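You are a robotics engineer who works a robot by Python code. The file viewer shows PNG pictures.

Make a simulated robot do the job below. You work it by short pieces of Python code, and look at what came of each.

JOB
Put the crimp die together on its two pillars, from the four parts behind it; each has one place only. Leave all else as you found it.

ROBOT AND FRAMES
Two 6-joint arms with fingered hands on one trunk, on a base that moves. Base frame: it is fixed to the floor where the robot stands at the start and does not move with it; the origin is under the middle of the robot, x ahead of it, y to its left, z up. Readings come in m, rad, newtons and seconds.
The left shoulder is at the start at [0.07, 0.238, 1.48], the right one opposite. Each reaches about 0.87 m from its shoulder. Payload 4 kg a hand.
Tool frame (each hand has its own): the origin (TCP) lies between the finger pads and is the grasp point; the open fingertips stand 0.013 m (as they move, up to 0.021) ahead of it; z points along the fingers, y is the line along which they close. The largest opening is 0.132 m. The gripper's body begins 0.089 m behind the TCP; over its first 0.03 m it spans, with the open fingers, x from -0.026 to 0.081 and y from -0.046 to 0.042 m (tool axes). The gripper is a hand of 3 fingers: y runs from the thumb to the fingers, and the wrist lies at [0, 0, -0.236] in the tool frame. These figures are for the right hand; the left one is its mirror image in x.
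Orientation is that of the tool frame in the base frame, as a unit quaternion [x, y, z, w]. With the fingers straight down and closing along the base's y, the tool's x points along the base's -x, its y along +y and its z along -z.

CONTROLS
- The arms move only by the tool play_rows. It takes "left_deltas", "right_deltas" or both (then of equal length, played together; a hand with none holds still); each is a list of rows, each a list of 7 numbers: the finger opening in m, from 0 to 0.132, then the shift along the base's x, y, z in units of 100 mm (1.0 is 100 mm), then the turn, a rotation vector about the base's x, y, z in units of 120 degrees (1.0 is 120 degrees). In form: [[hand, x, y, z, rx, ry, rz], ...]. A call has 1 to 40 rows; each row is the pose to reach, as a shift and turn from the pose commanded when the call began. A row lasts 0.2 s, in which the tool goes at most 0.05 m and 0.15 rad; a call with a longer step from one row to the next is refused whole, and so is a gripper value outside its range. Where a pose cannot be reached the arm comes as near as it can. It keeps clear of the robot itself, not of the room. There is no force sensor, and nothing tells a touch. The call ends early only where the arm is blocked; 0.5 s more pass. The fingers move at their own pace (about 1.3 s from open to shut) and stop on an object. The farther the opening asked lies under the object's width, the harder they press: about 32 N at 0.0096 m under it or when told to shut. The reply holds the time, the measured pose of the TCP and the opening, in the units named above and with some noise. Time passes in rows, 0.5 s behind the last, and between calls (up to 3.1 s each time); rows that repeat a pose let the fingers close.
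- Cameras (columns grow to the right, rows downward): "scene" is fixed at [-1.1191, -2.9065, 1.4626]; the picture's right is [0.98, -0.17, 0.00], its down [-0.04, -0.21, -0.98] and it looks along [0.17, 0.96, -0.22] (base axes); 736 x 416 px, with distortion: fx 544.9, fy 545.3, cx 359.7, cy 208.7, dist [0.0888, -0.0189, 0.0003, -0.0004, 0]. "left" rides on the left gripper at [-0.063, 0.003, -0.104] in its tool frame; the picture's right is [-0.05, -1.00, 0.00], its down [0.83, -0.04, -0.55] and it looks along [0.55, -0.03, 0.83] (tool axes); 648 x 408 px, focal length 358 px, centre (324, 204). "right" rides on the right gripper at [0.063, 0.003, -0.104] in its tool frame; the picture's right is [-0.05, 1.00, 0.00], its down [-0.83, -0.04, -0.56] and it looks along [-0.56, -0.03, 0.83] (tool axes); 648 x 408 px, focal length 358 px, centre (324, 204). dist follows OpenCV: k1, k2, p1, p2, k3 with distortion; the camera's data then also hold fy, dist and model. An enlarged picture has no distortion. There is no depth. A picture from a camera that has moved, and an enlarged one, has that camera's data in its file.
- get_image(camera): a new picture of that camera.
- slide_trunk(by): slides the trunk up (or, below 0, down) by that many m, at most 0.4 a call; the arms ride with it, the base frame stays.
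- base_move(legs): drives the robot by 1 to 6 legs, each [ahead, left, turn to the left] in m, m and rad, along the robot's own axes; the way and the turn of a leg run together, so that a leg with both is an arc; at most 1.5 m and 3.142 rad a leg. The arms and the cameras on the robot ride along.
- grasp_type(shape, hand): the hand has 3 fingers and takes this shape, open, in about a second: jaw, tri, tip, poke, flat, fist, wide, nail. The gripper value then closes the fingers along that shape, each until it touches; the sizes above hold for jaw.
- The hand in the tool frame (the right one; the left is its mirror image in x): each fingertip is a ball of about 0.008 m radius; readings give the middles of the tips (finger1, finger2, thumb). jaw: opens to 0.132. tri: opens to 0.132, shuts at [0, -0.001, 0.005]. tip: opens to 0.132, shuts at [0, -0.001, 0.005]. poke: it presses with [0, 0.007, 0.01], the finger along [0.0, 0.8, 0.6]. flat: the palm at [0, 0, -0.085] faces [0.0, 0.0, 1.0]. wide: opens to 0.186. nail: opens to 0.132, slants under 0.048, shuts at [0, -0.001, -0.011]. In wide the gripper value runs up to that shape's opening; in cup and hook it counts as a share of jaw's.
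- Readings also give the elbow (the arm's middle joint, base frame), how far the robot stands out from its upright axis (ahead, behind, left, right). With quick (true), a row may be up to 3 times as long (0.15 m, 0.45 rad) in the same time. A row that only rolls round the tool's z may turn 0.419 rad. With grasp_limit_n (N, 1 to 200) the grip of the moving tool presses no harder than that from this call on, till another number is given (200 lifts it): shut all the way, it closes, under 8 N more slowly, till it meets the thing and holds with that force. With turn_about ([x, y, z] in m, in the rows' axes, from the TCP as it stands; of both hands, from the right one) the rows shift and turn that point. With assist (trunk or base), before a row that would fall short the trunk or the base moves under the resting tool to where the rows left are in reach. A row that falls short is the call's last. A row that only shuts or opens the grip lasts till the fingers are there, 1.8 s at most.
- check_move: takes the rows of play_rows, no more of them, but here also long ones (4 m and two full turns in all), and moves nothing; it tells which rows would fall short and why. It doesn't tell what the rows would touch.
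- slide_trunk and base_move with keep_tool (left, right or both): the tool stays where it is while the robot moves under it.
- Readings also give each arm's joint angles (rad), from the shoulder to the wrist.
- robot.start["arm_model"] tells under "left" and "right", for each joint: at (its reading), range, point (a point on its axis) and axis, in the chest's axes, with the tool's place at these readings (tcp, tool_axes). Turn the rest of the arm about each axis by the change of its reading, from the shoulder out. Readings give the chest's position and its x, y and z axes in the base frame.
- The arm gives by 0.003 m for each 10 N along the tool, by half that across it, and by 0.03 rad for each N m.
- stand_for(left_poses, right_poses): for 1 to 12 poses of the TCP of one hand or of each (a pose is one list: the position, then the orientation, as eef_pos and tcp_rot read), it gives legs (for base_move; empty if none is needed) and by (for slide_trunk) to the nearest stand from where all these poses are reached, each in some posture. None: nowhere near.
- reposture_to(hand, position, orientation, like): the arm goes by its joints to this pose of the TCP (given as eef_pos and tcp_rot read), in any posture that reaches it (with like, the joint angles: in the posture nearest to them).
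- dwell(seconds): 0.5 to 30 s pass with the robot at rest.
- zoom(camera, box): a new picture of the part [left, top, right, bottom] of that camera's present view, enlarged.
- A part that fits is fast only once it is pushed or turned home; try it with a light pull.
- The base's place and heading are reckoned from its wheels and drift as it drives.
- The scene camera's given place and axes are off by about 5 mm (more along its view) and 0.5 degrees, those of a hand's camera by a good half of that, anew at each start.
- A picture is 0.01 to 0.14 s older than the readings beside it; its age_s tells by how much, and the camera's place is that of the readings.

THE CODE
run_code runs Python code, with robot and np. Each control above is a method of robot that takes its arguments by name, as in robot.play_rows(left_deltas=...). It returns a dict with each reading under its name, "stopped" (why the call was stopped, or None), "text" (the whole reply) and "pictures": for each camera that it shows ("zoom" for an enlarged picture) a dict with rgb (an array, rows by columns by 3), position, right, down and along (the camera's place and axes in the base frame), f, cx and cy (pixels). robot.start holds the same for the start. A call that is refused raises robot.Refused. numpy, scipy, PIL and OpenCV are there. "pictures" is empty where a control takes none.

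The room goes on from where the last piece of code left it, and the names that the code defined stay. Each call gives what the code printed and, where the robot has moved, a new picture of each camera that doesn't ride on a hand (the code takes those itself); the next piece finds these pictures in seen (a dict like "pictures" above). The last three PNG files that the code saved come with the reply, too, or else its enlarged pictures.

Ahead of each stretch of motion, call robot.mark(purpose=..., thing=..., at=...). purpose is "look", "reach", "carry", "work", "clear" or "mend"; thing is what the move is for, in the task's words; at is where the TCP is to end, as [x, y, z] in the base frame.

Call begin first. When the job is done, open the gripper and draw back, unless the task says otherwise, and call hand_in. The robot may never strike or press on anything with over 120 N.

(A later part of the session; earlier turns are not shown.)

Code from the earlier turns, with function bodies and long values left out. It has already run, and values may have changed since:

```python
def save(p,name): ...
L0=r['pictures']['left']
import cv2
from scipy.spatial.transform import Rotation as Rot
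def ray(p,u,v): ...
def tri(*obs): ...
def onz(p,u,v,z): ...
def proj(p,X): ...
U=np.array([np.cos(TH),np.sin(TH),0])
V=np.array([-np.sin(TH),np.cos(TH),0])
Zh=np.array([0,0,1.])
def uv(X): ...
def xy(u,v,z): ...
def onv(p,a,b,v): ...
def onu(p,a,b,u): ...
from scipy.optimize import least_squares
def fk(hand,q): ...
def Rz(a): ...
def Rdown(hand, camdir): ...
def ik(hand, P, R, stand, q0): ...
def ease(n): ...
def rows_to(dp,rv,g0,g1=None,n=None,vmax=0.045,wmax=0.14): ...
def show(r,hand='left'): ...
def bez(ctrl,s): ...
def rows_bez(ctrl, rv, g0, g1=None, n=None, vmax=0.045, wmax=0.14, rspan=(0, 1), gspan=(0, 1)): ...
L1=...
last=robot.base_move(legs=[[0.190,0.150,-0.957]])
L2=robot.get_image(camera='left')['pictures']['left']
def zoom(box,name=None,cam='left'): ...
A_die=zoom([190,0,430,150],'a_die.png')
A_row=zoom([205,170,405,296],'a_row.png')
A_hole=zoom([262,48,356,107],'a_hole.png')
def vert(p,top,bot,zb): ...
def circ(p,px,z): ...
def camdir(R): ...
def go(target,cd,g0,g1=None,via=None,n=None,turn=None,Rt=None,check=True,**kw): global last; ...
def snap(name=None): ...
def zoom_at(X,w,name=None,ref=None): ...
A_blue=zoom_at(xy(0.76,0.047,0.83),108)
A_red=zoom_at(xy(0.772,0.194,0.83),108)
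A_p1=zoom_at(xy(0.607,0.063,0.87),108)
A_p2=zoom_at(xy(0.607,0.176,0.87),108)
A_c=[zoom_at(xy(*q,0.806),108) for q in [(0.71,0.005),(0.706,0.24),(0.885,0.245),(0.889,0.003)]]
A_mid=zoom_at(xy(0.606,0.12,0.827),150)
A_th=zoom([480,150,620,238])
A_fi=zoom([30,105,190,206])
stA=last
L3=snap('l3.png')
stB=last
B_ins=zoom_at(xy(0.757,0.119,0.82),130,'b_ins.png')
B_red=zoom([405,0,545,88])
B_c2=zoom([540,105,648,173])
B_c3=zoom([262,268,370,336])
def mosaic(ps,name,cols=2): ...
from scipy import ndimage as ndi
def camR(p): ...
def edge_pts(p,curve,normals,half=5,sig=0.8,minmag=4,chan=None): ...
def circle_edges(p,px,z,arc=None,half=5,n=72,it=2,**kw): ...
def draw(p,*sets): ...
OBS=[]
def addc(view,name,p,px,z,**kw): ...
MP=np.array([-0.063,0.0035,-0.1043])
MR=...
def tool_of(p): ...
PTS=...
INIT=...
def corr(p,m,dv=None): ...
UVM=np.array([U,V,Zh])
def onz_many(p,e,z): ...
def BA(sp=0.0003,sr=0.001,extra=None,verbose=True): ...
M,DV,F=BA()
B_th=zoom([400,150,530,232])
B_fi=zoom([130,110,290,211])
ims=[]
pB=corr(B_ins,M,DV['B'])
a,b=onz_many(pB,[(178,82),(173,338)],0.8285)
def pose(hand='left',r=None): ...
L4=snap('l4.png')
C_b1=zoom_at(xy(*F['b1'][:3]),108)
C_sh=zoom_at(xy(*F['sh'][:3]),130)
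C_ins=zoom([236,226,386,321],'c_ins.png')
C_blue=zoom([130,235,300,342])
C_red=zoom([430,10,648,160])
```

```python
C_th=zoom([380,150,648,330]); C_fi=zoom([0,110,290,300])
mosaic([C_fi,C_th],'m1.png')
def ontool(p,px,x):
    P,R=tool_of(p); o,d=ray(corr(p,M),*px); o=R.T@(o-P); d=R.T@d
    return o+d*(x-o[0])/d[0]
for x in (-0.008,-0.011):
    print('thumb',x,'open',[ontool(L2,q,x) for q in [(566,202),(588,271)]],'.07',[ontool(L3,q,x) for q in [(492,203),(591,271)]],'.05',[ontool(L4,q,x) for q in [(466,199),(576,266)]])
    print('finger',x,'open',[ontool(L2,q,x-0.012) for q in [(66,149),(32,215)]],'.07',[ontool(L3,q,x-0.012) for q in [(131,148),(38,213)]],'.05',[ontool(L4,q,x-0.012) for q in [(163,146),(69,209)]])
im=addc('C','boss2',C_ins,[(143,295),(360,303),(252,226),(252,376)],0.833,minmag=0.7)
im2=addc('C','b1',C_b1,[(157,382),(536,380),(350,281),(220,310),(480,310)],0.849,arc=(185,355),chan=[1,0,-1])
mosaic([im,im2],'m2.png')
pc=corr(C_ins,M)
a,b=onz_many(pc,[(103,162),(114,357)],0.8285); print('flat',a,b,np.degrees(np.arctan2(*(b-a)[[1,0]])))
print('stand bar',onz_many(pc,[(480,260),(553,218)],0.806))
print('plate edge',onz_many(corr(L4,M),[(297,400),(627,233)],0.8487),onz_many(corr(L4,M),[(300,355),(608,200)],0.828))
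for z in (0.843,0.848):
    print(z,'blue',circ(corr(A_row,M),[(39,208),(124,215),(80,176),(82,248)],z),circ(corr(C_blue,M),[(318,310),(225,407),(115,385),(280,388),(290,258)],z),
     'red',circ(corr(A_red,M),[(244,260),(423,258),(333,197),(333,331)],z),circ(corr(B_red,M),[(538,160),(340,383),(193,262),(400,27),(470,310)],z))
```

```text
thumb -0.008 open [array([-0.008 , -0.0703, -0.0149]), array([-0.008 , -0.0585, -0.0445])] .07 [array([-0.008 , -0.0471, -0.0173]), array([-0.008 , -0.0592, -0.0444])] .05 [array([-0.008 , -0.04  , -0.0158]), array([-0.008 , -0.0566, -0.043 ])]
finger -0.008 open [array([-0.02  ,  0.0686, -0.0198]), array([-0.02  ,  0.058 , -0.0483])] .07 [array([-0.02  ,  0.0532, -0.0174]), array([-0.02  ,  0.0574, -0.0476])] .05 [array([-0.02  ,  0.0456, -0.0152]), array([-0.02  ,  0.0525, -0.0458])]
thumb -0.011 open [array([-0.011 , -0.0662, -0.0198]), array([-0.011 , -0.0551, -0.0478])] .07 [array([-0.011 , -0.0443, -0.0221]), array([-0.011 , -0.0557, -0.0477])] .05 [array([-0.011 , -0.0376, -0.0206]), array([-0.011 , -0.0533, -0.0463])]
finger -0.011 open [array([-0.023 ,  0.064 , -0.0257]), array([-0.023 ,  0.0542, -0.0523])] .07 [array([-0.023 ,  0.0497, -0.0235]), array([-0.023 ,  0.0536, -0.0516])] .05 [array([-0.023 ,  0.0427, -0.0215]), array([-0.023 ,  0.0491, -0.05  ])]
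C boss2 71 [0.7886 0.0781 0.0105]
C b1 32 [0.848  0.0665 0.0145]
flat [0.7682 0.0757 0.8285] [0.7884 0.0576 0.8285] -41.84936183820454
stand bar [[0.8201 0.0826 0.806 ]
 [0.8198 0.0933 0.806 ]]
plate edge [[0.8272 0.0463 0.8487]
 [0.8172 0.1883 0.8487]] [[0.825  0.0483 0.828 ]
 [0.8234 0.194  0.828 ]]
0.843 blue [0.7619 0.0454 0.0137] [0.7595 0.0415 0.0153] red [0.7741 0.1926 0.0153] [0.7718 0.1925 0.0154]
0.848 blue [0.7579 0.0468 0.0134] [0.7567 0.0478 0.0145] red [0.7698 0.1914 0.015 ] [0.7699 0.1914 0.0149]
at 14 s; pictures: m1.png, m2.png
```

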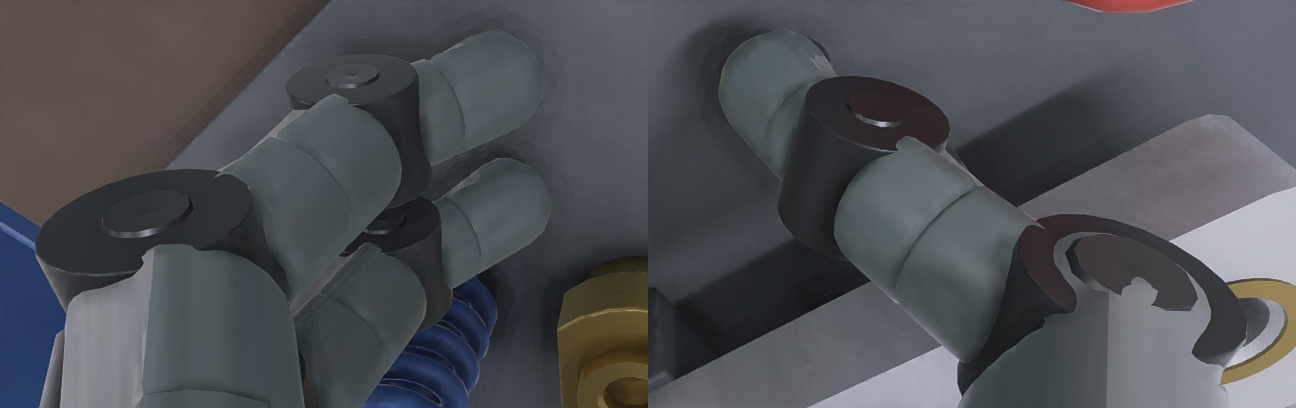

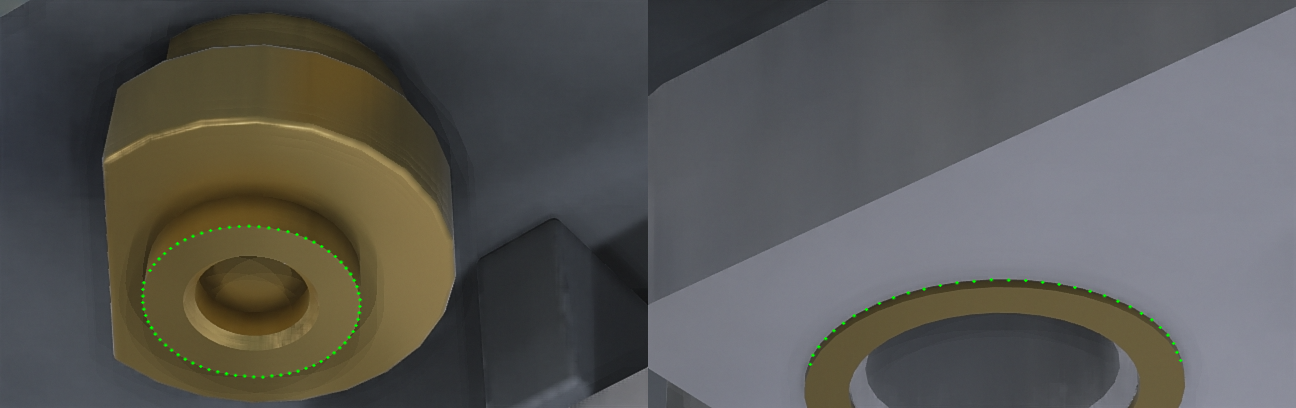

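```python
def hand_balls(g):
    # rough spheres of the left hand in its tool frame
    ty=(g+0.017)/2; out=[]
    dj_t=np.interp(g,[0.0,0.05,0.07,0.132],[0.022,0.039,0.046,0.068]); dj_f=np.interp(g,[0.0,0.05,0.07,0.132],[0.026,0.044,0.051,0.067])
    mj=np.interp(g,[0,0.05,0.07],[0.046,0.055,0.057])
    for x,sg,dj in [(0,-1,dj_t),(0.012,1,dj_f),(-0.012,1,dj_f)]:
        ch=[(np.array([x,sg*ty,0.005]),0.008),(np.array([x,sg*dj,-0.018]),0.011),(np.array([x,sg*mj,-0.045]),0.013),(np.array([x,sg*0.035,-0.09]),0.013)]
        for (a,ra),(b,rb) in zip(ch[:-1],ch[1:]):
            for t in np.linspace(0,1,6): out.append(np.r_[a+(b-a)*t,ra+(rb-ra)*t])
    out+=[[-0.065,0,-0.112,0.024],[0,0,-0.13,0.045],[0,0,-0.18,0.045],[0,0,-0.236,0.06]]
    return np.array(out)
def d_cyl(X,c):
    dr=np.hypot(X[:,0]-c[0],X[:,1]-c[1])-c[2]; dz=X[:,2]-c[3]
    return np.where((dr>0)&(dz>0),np.hypot(dr,dz),np.maximum(dr,dz))
def d_box(X,b):
    d=np.maximum(np.array(b[:3])-X,X-np.array(b[3:])); return np.linalg.norm(np.maximum(d,0),axis=1)+np.minimum(d.max(1),0)
CYL={'blue':[0.757,0.047,0.0137,0.848],'red':[0.77,0.1914,0.015,0.848],'insert':[0.7875,0.078,0.02,0.829],'shank':[0.8467,0.121,0.0125,0.885],'thin':[0.606,0.063,0.008,0.89],'thick':[0.606,0.175,0.01,0.9]}
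BOX={'plate':[0.8225,0.046,0.828,0.8725,0.197,0.849],'bar1':[0.82,0.082,0.8,0.875,0.094,0.828],'bar2':[0.82,0.149,0.8,0.875,0.161,0.828],'tray':[0.7,-0.005,0.7,0.895,0.25,0.806],'die':[0.565,0.035,0.7,0.648,0.205,0.8275],'shelf':[0.46,-1,1.03,0.93,-0.035,1.1],'post':[0.46,-0.08,0,0.505,-0.035,1.6],'post2':[0.88,-0.08,0,0.93,-0.035,1.6],'wall':[0.92,-1,0,1.0,1,2]}
def clear(poses,lim=0.03):
    best={}
    for P,R,g in poses:
        B=hand_balls(g); X=(P+B[:,:3]@R.T)@UVM.T
        for k,c in CYL.items(): best[k]=min(best.get(k,9),(d_cyl(X,c)-B[:,3]).min())
        for k,b in BOX.items(): best[k]=min(best.get(k,9),(d_box(X,b)-B[:,3]).min())
    return {k:round(float(v)*1000,1) for k,v in best.items() if v<lim}
def plan(target,cd,g0,g1=None,via=None,n=None,turn=None,Rt=None,**kw):
    P,R=pose(); T=xy(*target); Rt=Rdown('left',cd) if Rt is None else Rt
    rv=Rot.from_matrix(Rt@R.T).as_rotvec()
    if turn is not None and np.sign(rv[2])!=np.sign(turn): rv=rv-2*np.pi*rv/np.linalg.norm(rv)
    rows=rows_bez([xy(*w)-P for w in (via or [])]+[T-P],rv,g0,g1,n=n,**kw)
    a=np.array([[g0,0,0,0,0,0,0]]+rows); fine=[a[i]+(a[i+1]-a[i])*t for i in range(len(rows)) for t in (0.25,0.5,0.75,1)]
    print(len(rows),'rows, clearance mm',clear([(P+r[1:4]/10,Rot.from_rotvec(r[4:]*np.radians(120)).as_matrix()@R,r[0]) for r in fine]),'|',robot.check_move(left_deltas=rows)['text'].split('\n')[0])
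    return rows
def play(rows,**kw):
    global last
    last=robot.play_rows(left_deltas=rows,**kw); P,R=pose()
    print('t',last['time'],'stopped',last['stopped'],'uvz',uv(P),'(read',uv(last['left_eef_pos']),') c',round(camdir(R),2),'tool z',uv(R[:,2]),'grip',last['left_grip_width'],'tips',last['left_fingertips'],'q',last['left_joint angles'],'chest z',last['chest position'][2])
P,R=pose(); print(uv(P),clear([(P,R,0.05)]))
rows=plan((0.7573,0.046,0.841),190,0.05,0.046,via=[(0.757,0.121,0.89),(0.757,0.12,0.90),(0.757,0.046,0.91),(0.757,0.046,0.89)],n=13,rspan=(0.1,0.85))
for cd in (138,148,153,158):
    a=np.radians(cd-90); print(cd,clear([(xy(0.7875+0.002*np.cos(a),0.078+0.002*np.sin(a),0.831),Rdown('left',cd),0.042)]))
```

```text
[0.7561 0.1202 0.8314] {'blue': 13.8, 'red': 16.6, 'insert': 17.6, 'plate': 25.7, 'tray': 12.4}
13 rows, clearance mm {'blue': 8.8, 'red': 17.0, 'insert': 9.2, 'plate': 26.4, 'tray': 14.0, 'shelf': 21.0} | every row is in reach
138 {'blue': -12.0, 'insert': 2.0, 'shank': -3.4, 'plate': -2.5, 'bar1': 5.1, 'tray': 12.0}
148 {'blue': -15.1, 'insert': 2.0, 'shank': 4.5, 'plate': 2.6, 'bar1': 10.8, 'tray': 12.0}
153 {'blue': -16.4, 'insert': 2.0, 'shank': 9.1, 'plate': 5.5, 'bar1': 13.6, 'tray': 12.0}
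158 {'blue': -16.1, 'insert': 2.0, 'shank': 13.8, 'plate': 8.7, 'bar1': 16.4, 'tray': 12.0}
at 14 s; pictures: scene
```

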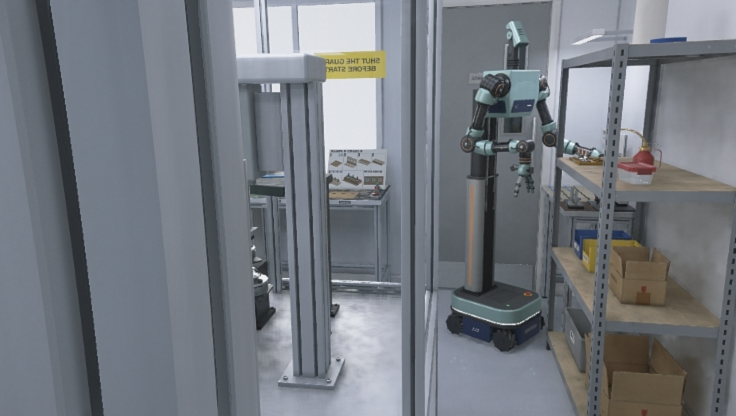

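```python
robot.mark(purpose='reach',thing='blue spring',at=list(xy(0.7573,0.046,0.841)))
play(rows)
L5=snap('l5.png'); stD=last
D_blue=zoom_at(xy(0.757,0.047,0.832),260,'d_blue.png')
```

```text
t 17.2 stopped None uvz [0.7577 0.0465 0.8412] (read [0.7571 0.0475 0.8415] ) c -170.17 tool z [ 0.0027  0.0067 -1.    ] grip 0.0464 tips [[-0.0123, 0.0317, 0.0056], [0.0123, 0.0325, 0.0061], [-0.0004, -0.0328, 0.0042]] q [0.335, 0.038, 0.0, 0.981, 0.031, -1.318, -0.82] chest z 1.4795
at 17 s; pictures: scene, l5.png, d_blue.png
```

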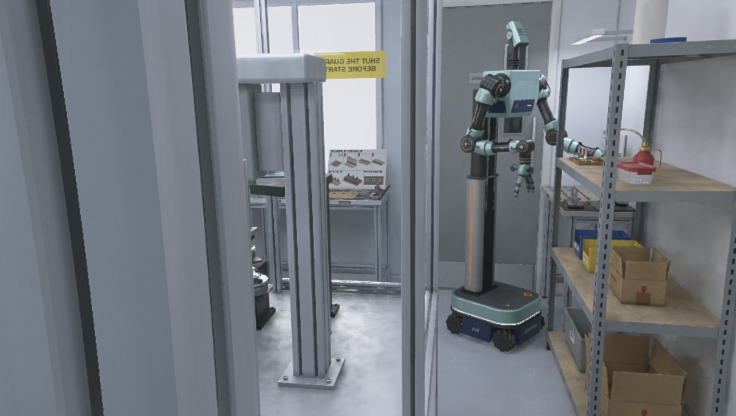

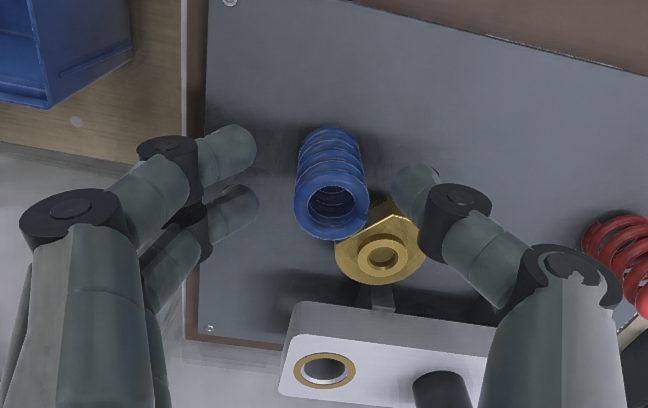

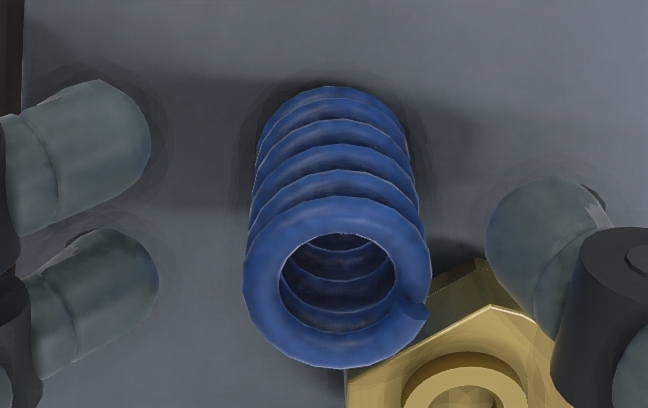

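```python
D_b1=zoom([270,335,378,403]); D_r3=zoom([160,295,268,363]); D_ins=zoom([325,205,455,287]); D_sp=zoom([236,122,426,242])
mosaic([D_b1,D_r3,D_ins,D_sp],'m1.png')
```

```text
at 17 s; pictures: m1.png
```

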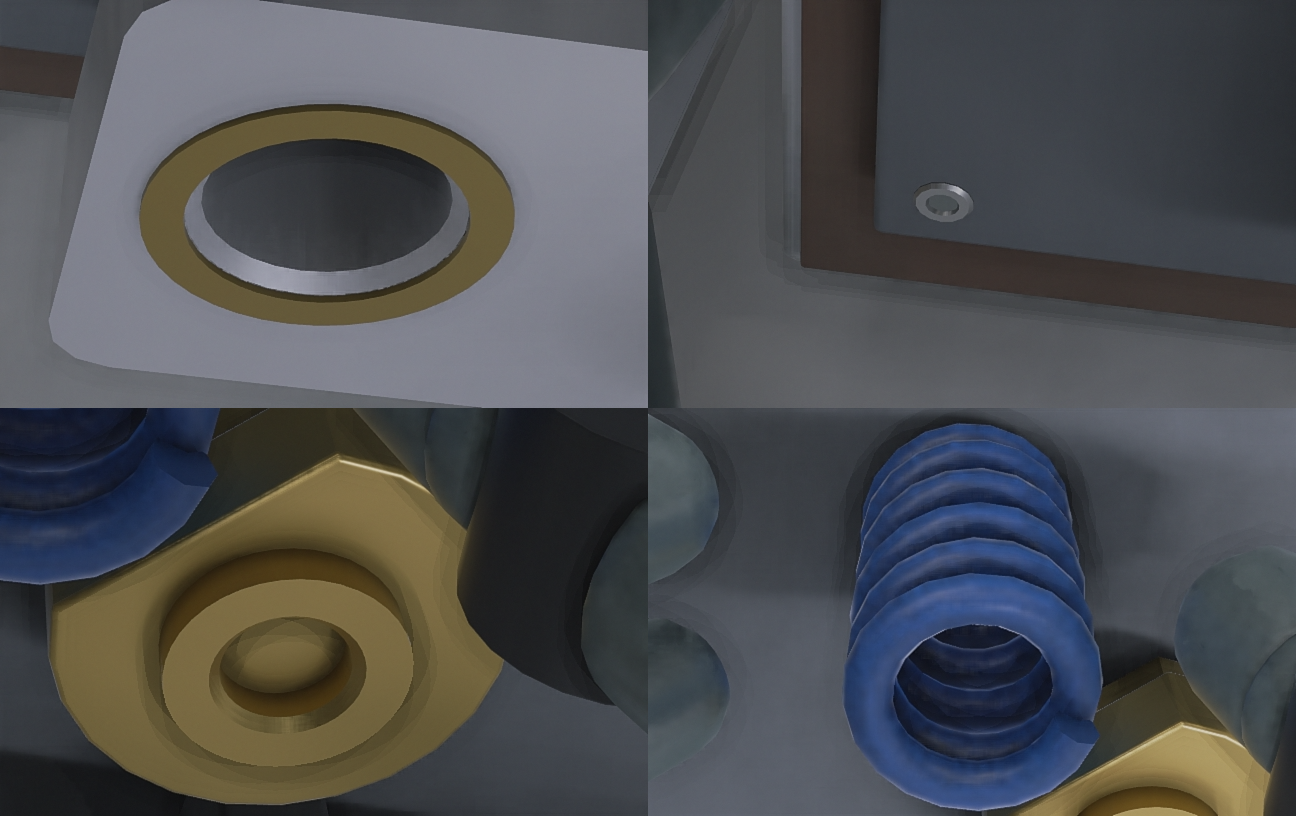

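```python
ims=[addc('D','b1',D_b1,[(139,214),(515,214),(327,104),(327,325)],0.849,chan=[1,0,-1]),
addc('D','boss2',D_ins,[(162,277),(414,250),(300,171),(280,358)],0.833,minmag=0.7)]
PTS+=[('D','r3',D_r3,(296,202.5)),('D','k3',D_r3,(153,266))]
INIT['boss2']=[0.788,0.078,0.833,0.0105]
def extra(m,dv,F): return np.array([(F['boss2'][2]-F['boss'][2])/0.0001,(F['b1'][2]-F['b2'][2])/0.0002,(F['r2'][2]-F['r3'][2])/0.0002,(F['k2'][2]-F['k3'][2])/0.0002])
M,DV,F=BA(extra=extra,sp=0.0005,sr=0.002)
pD=corr(D_sp,M,DV['D'])
for z in (0.843,0.846,0.849):
    eo,co=circle_edges(pD,[(196,285),(454,272),(325,166),(325,402)],z,minmag=1); ei,ci=circle_edges(pD,[(245,285),(405,280),(325,216),(325,353)],z,minmag=1)
    eA,cA=circle_edges(corr(A_blue,M,DV['A']),[proj(A_blue,onz(A_row,*q,0.846)) for q in [(39,208),(124,215),(80,176),(82,248)]],z,minmag=1)
    print(z,co,ci,'A',cA)
P,R=tool_of(L5); print(R.T@(xy(co[0],co[1],0.836)-P))
mosaic(ims+[draw(D_sp,eo,ei),draw(A_blue,eA)],'m1.png')
```

```text
D b1 41 [0.8517 0.068  0.0151]
D boss2 72 [0.7911 0.0793 0.0106]
A b1 rms mm 0.056; B b1 rms mm 0.055; A b2 rms mm 0.065; B b2 rms mm 0.055; A boss rms mm 0.032; B boss rms mm 0.016; A sh rms mm 0.068; B sh rms mm 0.027; C boss2 rms mm 0.029; C b1 rms mm 0.071; D b1 rms mm 0.028; D boss2 rms mm 0.035; A r2 [ 0.16 -0.09]; B r2 [-0.03  0.07]; A r3 [0.22 0.16]; B r3 [-0.09 -0.14]; A k2 [-0.02  0.17]; B k2 [-0.03 -0.07]; A k3 [-0.03 -0.  ]; B k3 [0.02 0.05]; D r3 [-0.1   0.04]; D k3 [ 0.02 -0.04]; 
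cost 21.325671812910063 mount [-0.1177 -0.302   0.3706  6.6182 -0.502  -2.2072] sd [0.8729 0.7714 2.4979 1.6232 2.0157 2.9252]
A [ 0.299  -0.1036  0.2129 -0.241  -3.5098  0.4461]
B [-0.2351  0.6137  0.1162  0.2168  1.6645  0.5788]
C [ 0.2261 -0.5699  0.097   0.0575 -0.446  -0.8687]
D [-0.2721  0.049  -0.4441  0.2442  4.2176  0.2591]
b1 [0.8471 0.0673 0.8484 0.0146] sd mm [0.77 0.7  2.58 0.06]
b2 [0.8456 0.1792 0.8485 0.0121] sd mm [0.92 0.82 2.58 0.06]
boss [0.7542 0.1196 0.8324 0.0105] sd mm [0.75 0.72 2.58 0.04]
boss2 [0.7883 0.0787 0.8324 0.0104] sd mm [0.73 0.68 2.58 0.05]
k2 [0.9088 0.259  0.797 ] sd mm [1.41 1.11 2.7 ]
k3 [ 0.9123 -0.0104  0.797 ] sd mm [1.13 0.86 2.69]
r2 [0.8828 0.242  0.8059] sd mm [1.25 1.02 2.67]
r3 [0.8859 0.0058 0.8059] sd mm [0.99 0.78 2.66]
sh [0.8464 0.1232 0.8842 0.0109] sd mm [0.89 0.74 2.59 0.06]
0.843 [0.7613 0.0505 0.0138] [0.7606 0.0501 0.0081] A [0.7612 0.0488 0.0142]
0.846 [0.7594 0.0499 0.0134] [0.7587 0.0495 0.0079] A [0.7588 0.0496 0.014 ]
0.849 [0.7574 0.0494 0.013 ] [0.7568 0.049  0.0076] A [0.7563 0.0504 0.0138]
[ 0.0002 -0.0029  0.0052]
at 17 s; pictures: m1.png
```

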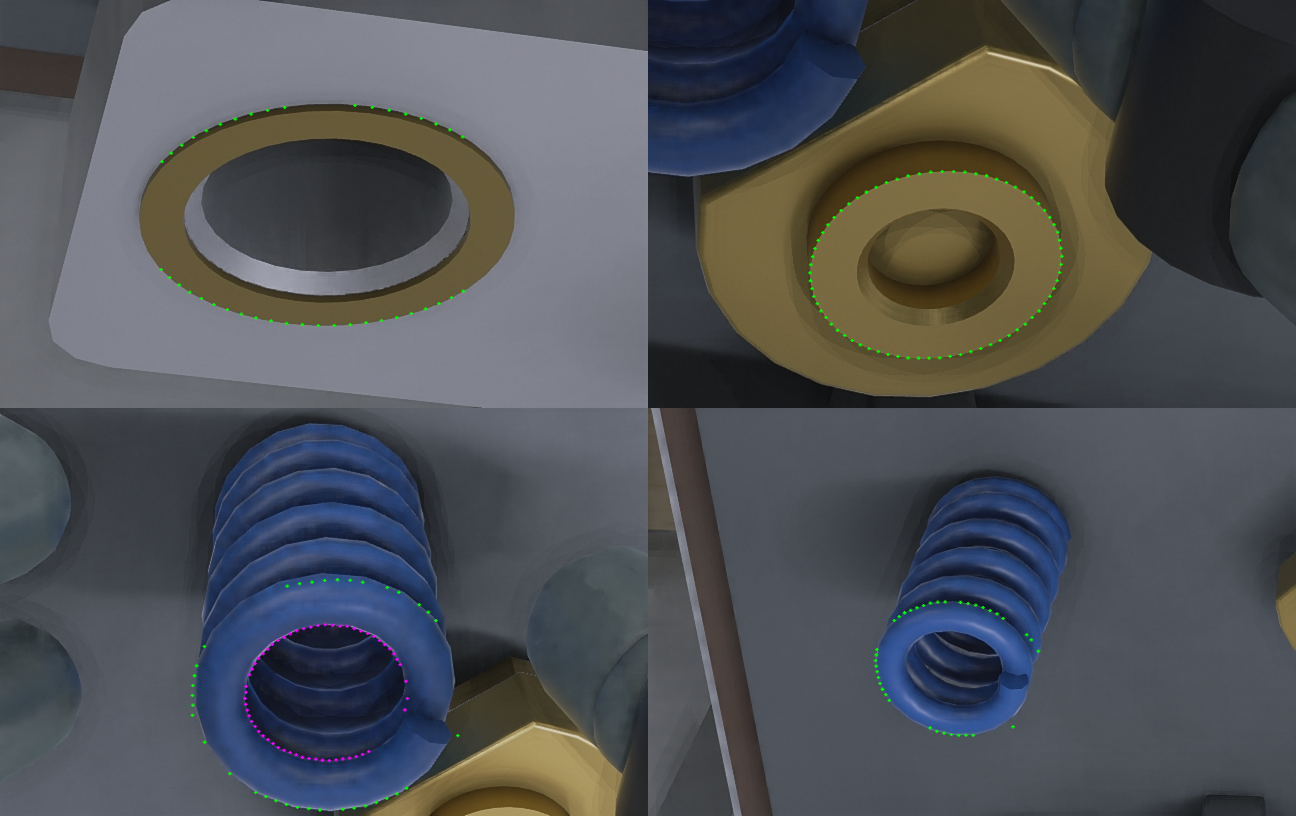

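```python
def wire_z(p,px,cx,cy,Rh,rw):
    o,d=ray(p,*px); o=uv(o); d=uv(d); h=d[:2]/np.linalg.norm(d[:2]); w=np.array([cx,cy])-Rh*h
    s=(w-o[:2])@h; tn=np.linalg.norm(d[:2])/-d[2]; zr=o[2]-s/tn
    return zr+rw/np.linalg.norm(d[:2])
for cu in (0.7575,0.759,0.7605):
    print(cu,'D',np.array([wire_z(pD,(325,y),cu,0.0497+(cu-0.759)*0.17,0.0107,0.0026) for y in (16,32,60,95,130,166)]),
      'A',np.array([wire_z(corr(A_blue,M,DV['A']),q,cu,0.0497+(cu-0.759)*0.17,0.0107,0.0026) for q in [(350,69),(346,83),(337,112),(326,140),(316,168),(306,195)]]))
pN=corr(D_sp,M)
for z in (0.844,0.846):
    c=circ(pN,ei,z); print(c,R.T@(xy(c[0],c[1],0.836)-P))
```

```text
0.7575 D [0.8126 0.8174 0.8252 0.8339 0.8417 0.8489] A [0.8119 0.8162 0.8249 0.8332 0.8411 0.8485]
0.759 D [0.8087 0.8137 0.8217 0.8306 0.8387 0.8461] A [0.81   0.8144 0.8231 0.8315 0.8395 0.8469]
0.7605 D [0.8048 0.8099 0.8181 0.8274 0.8356 0.8432] A [0.8082 0.8126 0.8214 0.8298 0.8378 0.8453]
[0.7612 0.0501 0.0081] [ 0.004  -0.003   0.0052]
[0.7599 0.0498 0.0079] [ 0.0027 -0.0028  0.0052]
at 17 s; pictures: none, as the robot has not moved
```

```python
def row(g,duv=(0,0,0),rv=(0,0,0)):
    return [float(g)]+[float(a) for a in xy(*duv)*10]+[float(a) for a in xy(*rv)/np.radians(120)]
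robot.mark(purpose='reach',thing='blue spring',at=list(xy(0.7589,0.0511,0.841)))
d=(0.0012,0.0046,0)
play([row(0.04,d),row(0.034,d),row(0.0,d)],grasp_limit_n=15)
L6=snap('l6.png'); E_sp=zoom([236,122,426,242]); mosaic([D_sp,E_sp],'m1.png')
```

```text
t 19.3 stopped None uvz [0.7577 0.0507 0.8407] (read [0.7569 0.0513 0.8409] ) c -170.13 tool z [ 0.0024  0.0044 -1.    ] grip 0.0166 tips [[-0.0115, 0.0157, 0.0053], [0.0117, 0.0156, 0.0045], [0.0001, -0.0185, 0.0037]] q [0.332, 0.047, 0.0, 0.986, 0.04, -1.319, -0.826] chest z 1.4795
at 19 s; pictures: scene, l6.png, m1.png
```

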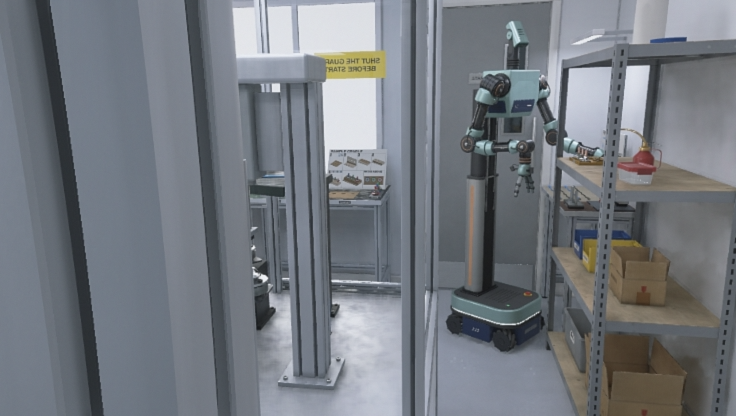

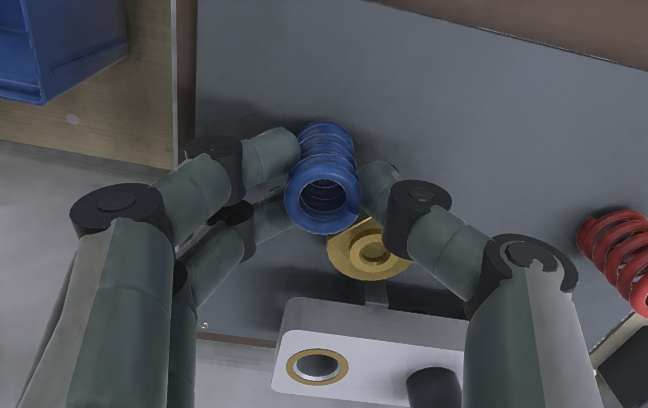

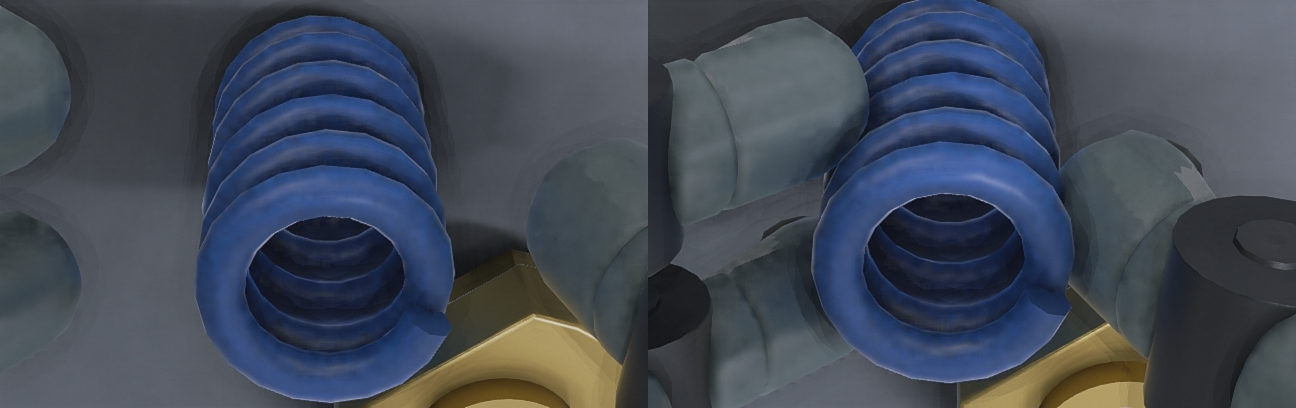

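```python
mosaic([A_p1,A_p2,A_mid,A_die],'m1.png')
```

```text
at 19 s; pictures: m1.png
```

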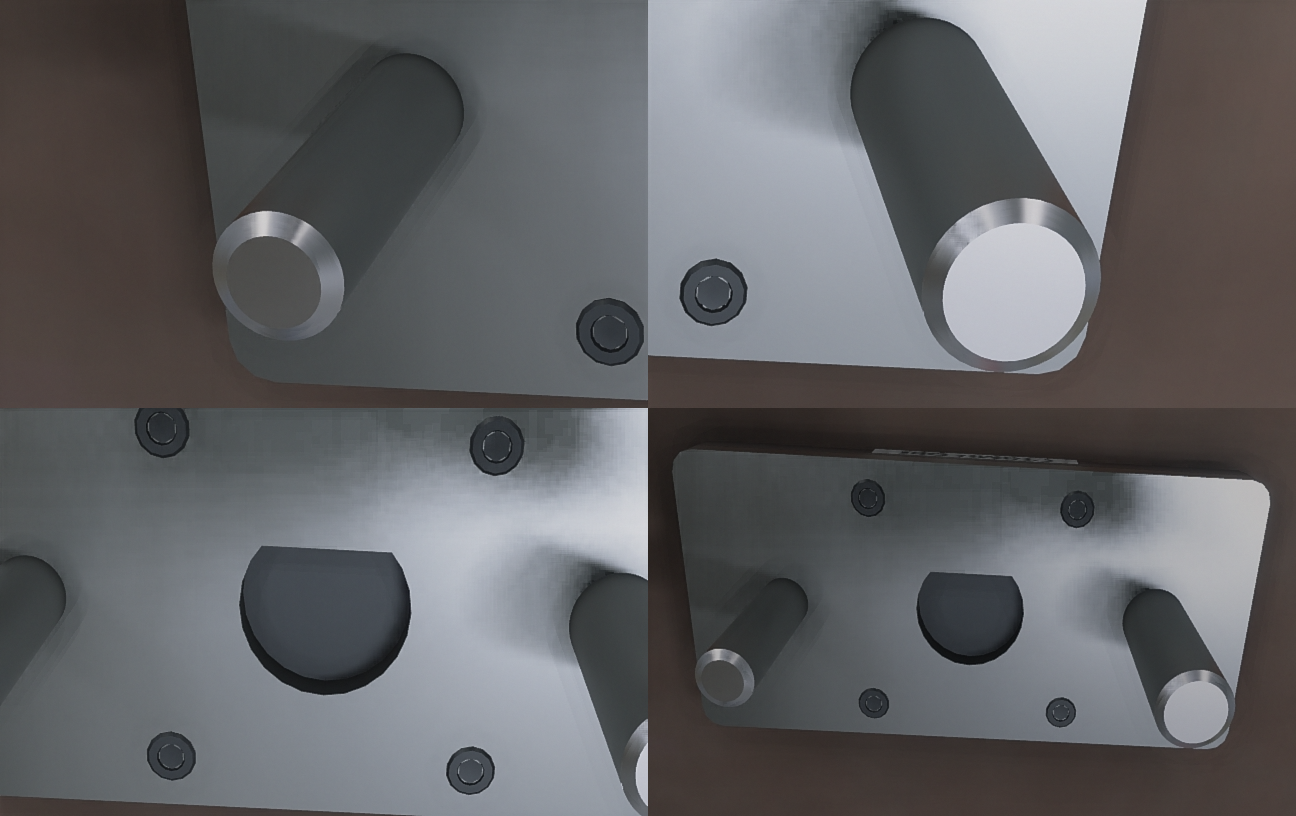

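```python
ims=[addc('A','t1',A_p1,[(226,280),(321,284),(270,236),(275,328)],0.895,minmag=1,half=4),
addc('A','t2',A_p2,[(295,295),(437,288),(370,223),(362,361)],0.90,minmag=1,half=4),
addc('A','f1',A_p1,[(405,53),(463,110),(445,68),(378,61),(457,135)],0.827,arc=(245,20),minmag=1,half=4),
addc('A','f2',A_p2,[(202,95),(218,48),(275,18),(322,36),(206,118)],0.827,arc=(165,310),minmag=1,half=4),
addc('A','pocket',A_hole,[(463,195),(189,180),(325,326),(222,282),(420,288)],0.827,arc=(325,215),minmag=1,half=4)]
for nme,p,c,r_ in [('s_nl',A_die,(220,90),17.5),('s_nh',A_mid,(497,38),28),('s_fl',A_mid,(171,348),24),('s_fh',A_mid,(470,363),24)]:
    im=addc('A',nme,p,[(c[0]-r_,c[1]),(c[0]+r_,c[1]),(c[0],c[1]-r_),(c[0],c[1]+r_)],0.827,minmag=1,half=3)
ims.append(im); mosaic(ims,'m1.png')
def fitc(p,e,z,r=None):
    w=onz_many(p,e,z)[:,:2]
    if r is None: return least_squares(lambda x:np.linalg.norm(w-x[:2],axis=1)-x[2],[*w.mean(0),0.01],x_scale=1e-3).x
    c0=fitc(p,e,z); return least_squares(lambda x:np.linalg.norm(w-x[:2],axis=1)-r,c0[:2],x_scale=1e-3).x
for v,n,p,e in OBS:
    if v=='A' and n in('t1','t2','f1','f2','pocket') or n.startswith('s_'):
        for z in ((0.89,0.895,0.9) if n[0]=='t' else (0.827,)): print(n,z,fitc(corr(p,M,DV['A']),e,z))
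```

```text
A t1 72 [0.6084 0.0631 0.005 ]
A t2 72 [0.6075 0.1765 0.0076]
A f1 26 [0.6062 0.065  0.0069]
A f2 23 [0.6049 0.175  0.0093]
A pocket 50 [0.6055 0.12   0.016 ]
A s_nl 72 [0.5765 0.0902 0.0048]
A s_nh 72 [0.5757 0.1492 0.0048]
A s_fl 72 [0.6354 0.0909 0.0048]
A s_fh 72 [0.6347 0.1498 0.0048]
t1 0.89 [0.6096 0.062  0.0051]
t1 0.895 [0.6079 0.0634 0.005 ]
t1 0.9 [0.6063 0.0648 0.0049]
t2 0.89 [0.6101 0.1788 0.0079]
t2 0.895 [0.6084 0.1777 0.0078]
t2 0.9 [0.6068 0.1766 0.0076]
f1 0.827 [0.6055 0.0652 0.0069]
f2 0.827 [0.6039 0.175  0.0092]
pocket 0.827 [0.6047 0.1201 0.016 ]
s_nl 0.827 [0.5758 0.0903 0.0048]
s_nh 0.827 [0.5749 0.1492 0.0048]
s_fl 0.827 [0.6346 0.0911 0.0048]
s_fh 0.827 [0.6338 0.15   0.0048]
at 19 s; pictures: m1.png
```

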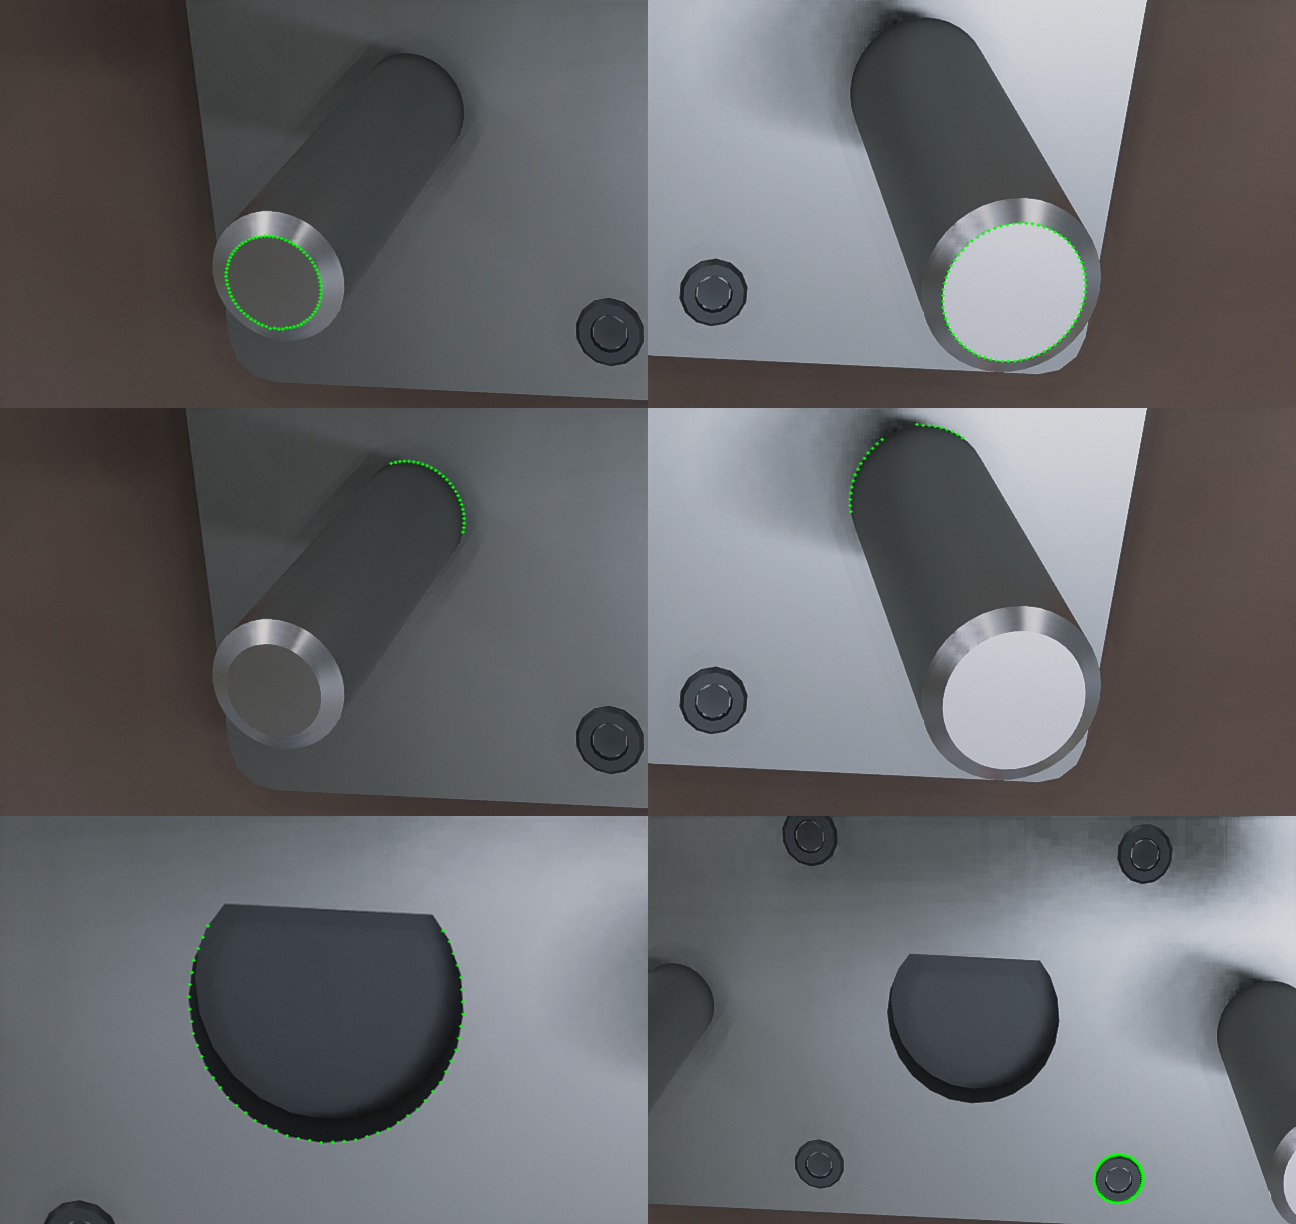

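```python
del CYL['blue']; CYL['thin']=[0.6069,0.064,0.007,0.899]; CYL['thick']=[0.6053,0.176,0.0095,0.905]; CYL['insert']=[0.7883,0.0787,0.02,0.829]; BOX['die'][5]=0.822
rows=plan((0.624,0.0655,0.952),190,0.0,0.0,via=[(0.757,0.051,0.93),(0.71,0.058,0.955)],n=10)
robot.mark(purpose='carry',thing='blue spring',at=list(xy(0.624,0.0655,0.952)))
play(rows)
L7=snap('l7.png')
G_sp=zoom([236,115,426,235]); G_p=zoom([236,20,426,140]); mosaic([G_p,G_sp],'m1.png',1)
```

```text
10 rows, clearance mm {'insert': 12.0, 'tray': 24.4, 'shelf': 24.7} | every row is in reach
t 21.9 stopped None uvz [0.6238 0.0653 0.9528] (read [0.6238 0.0648 0.9527] ) c -170.07 tool z [-0.0003 -0.0002 -1.    ] grip 0.0159 tips [[-0.0115, 0.0157, 0.0053], [0.0117, 0.0156, 0.0045], [0.0002, -0.0171, 0.0039]] q [-0.106, -0.148, 0.0, 1.864, -0.15, -1.754, -0.843] chest z 1.4787
at 22 s; pictures: scene, l7.png, m1.png
```

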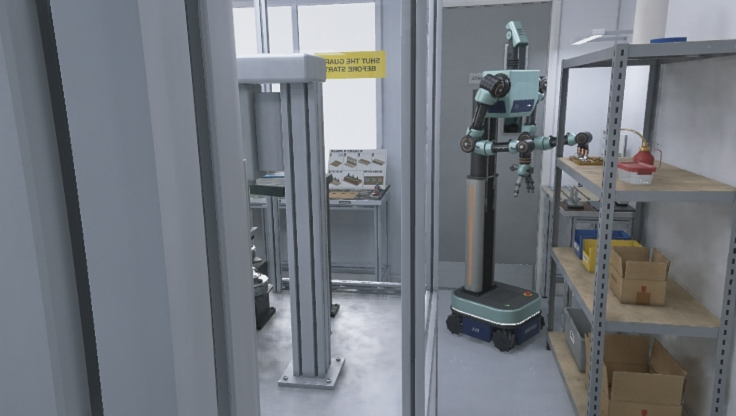

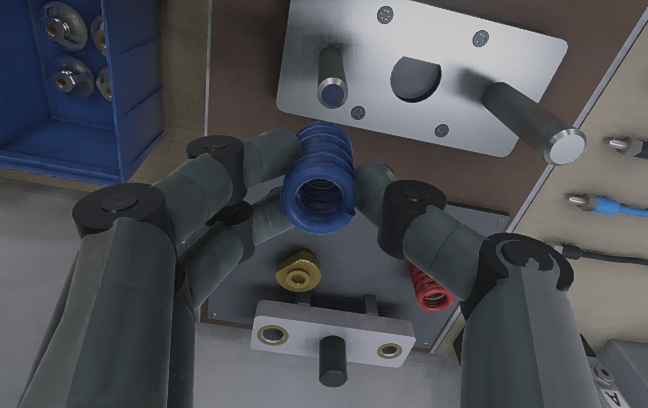

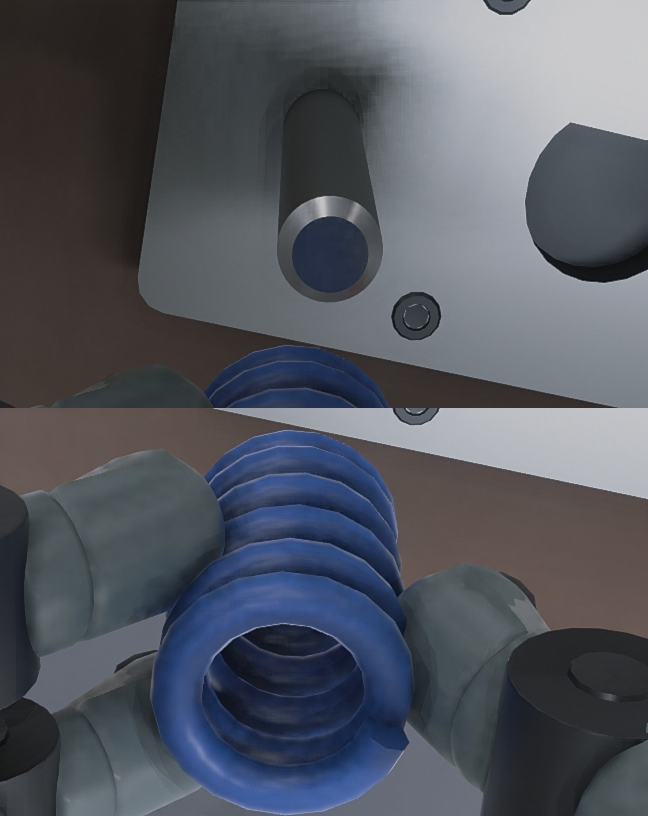

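```python
INIT.update({'t1':[0.607,0.064,0.898,0.005],'t2':[0.6053,0.176,0.904,0.0075],'f1':[0.607,0.064,0.8215,0.007],'f2':[0.6053,0.176,0.8215,0.0094],'pocket':[0.606,0.12,0.8215,0.0163],
 's_nl':[0.5766,0.0896,0.8217,0.0049],'s_nh':[0.5757,0.1496,0.8217,0.0049],'s_fl':[0.6366,0.0904,0.8217,0.0049],'s_fh':[0.6358,0.1504,0.8217,0.0049]})
INIT.update({k:list(v) for k,v in F.items()})
def auto(view,name,ref,arc=None,chan=None,search=40,add=True,minmag=1,w=None,dv=None):
    c=np.array(INIT[name]); refc=corr(ref,M,dv); X=xy(*c[:3])
    rpx=c[3]*358/((X-refc['position'])@refc['along'])
    p=zoom_at(X,w or max(108,rpx*2*1.9*1.4),ref=refc); pc=corr(p,M,dv)
    a=np.linspace(0,2*np.pi,72,endpoint=False)
    cur=np.array([proj(pc,xy(c[0]+c[3]*np.cos(t),c[1]+c[3]*np.sin(t),c[2])) for t in a])
    tg_=np.roll(cur,-1,0)-np.roll(cur,1,0); nv=np.c_[tg_[:,1],-tg_[:,0]]; nv/=np.linalg.norm(nv,axis=1)[:,None]
    keep=np.ones(72,bool)
    if arc is not None:
        m=cur.mean(0); ang=np.degrees(np.arctan2(cur[:,1]-m[1],cur[:,0]-m[0])); arcs=arc if isinstance(arc[0],(tuple,list)) else [arc]
        keep=np.any([((ang-b[0])%360)<=((b[1]-b[0])%360) for b in arcs],axis=0)
    img=p['rgb'].astype(float); img=img.mean(2) if chan is None else img@np.array(chan,float)
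    gx=ndi.gaussian_filter(img,1.5,order=(0,1)); gy=ndi.gaussian_filter(img,1.5,order=(1,0)); best=(-1,0,0)
    for dx in range(-search,search+1):
        dy=np.arange(-search,search+1)[:,None]
        xs=np.clip((cur[keep,0]+dx).astype(int),0,647)[None].repeat(len(dy),0); ys=np.clip((cur[keep,1]+dy).astype(int),0,407)
        sc=np.sqrt(np.abs(gx[ys,xs]*nv[keep,0]+gy[ys,xs]*nv[keep,1])).mean(1); i=sc.argmax()
        if sc[i]>best[0]: best=(sc[i],dx,dy[i,0])
    e,cc=circle_edges(pc,cur[::6]+best[1:],c[2],arc=arc,half=3,chan=chan,minmag=minmag)
    if add: OBS.append((view,name,p,e))
    print(view,name,'shift',best[1:],len(e),cc)
    return draw(p,e)
ims=[auto('G',n,L7) for n in ('t1','t2','s_nl','s_nh','s_fl','s_fh','boss2','sh')]+[auto('G','pocket',L7,arc=(335,225)),auto('G','b1',L7,chan=[1,0,-1]),auto('G','b2',L7,chan=[1,0,-1]),auto('G','f1',L7,arc=(190,350),search=15)]
mosaic([cv2.resize(i,None,fx=0.66,fy=0.66,interpolation=cv2.INTER_AREA) for i in ims],'m1.png',3)
```

```text
G t1 shift (20, np.int64(1)) 72 [0.6067 0.0654 0.005 ]
G t2 shift (10, np.int64(1)) 72 [0.6052 0.1768 0.0074]
G s_nl shift (15, np.int64(-2)) 72 [0.5761 0.0909 0.0049]
G s_nh shift (14, np.int64(-1)) 72 [0.5753 0.1509 0.0049]
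G s_fl shift (12, np.int64(-2)) 72 [0.636  0.0917 0.0049]
G s_fh shift (11, np.int64(-3)) 72 [0.6352 0.1515 0.0049]
G boss2 shift (9, np.int64(-3)) 72 [0.7873 0.0799 0.0105]
G sh shift (10, np.int64(-2)) 69 [0.8455 0.1245 0.0109]
G pocket shift (10, np.int64(-1)) 49 [0.6056 0.1212 0.0162]
G b1 shift (9, np.int64(-1)) 72 [0.8465 0.0686 0.0145]
G b2 shift (9, np.int64(-3)) 72 [0.8446 0.1804 0.0121]
G f1 shift (12, np.int64(-1)) 31 [0.6067 0.0653 0.0071]
at 22 s; pictures: m1.png
```

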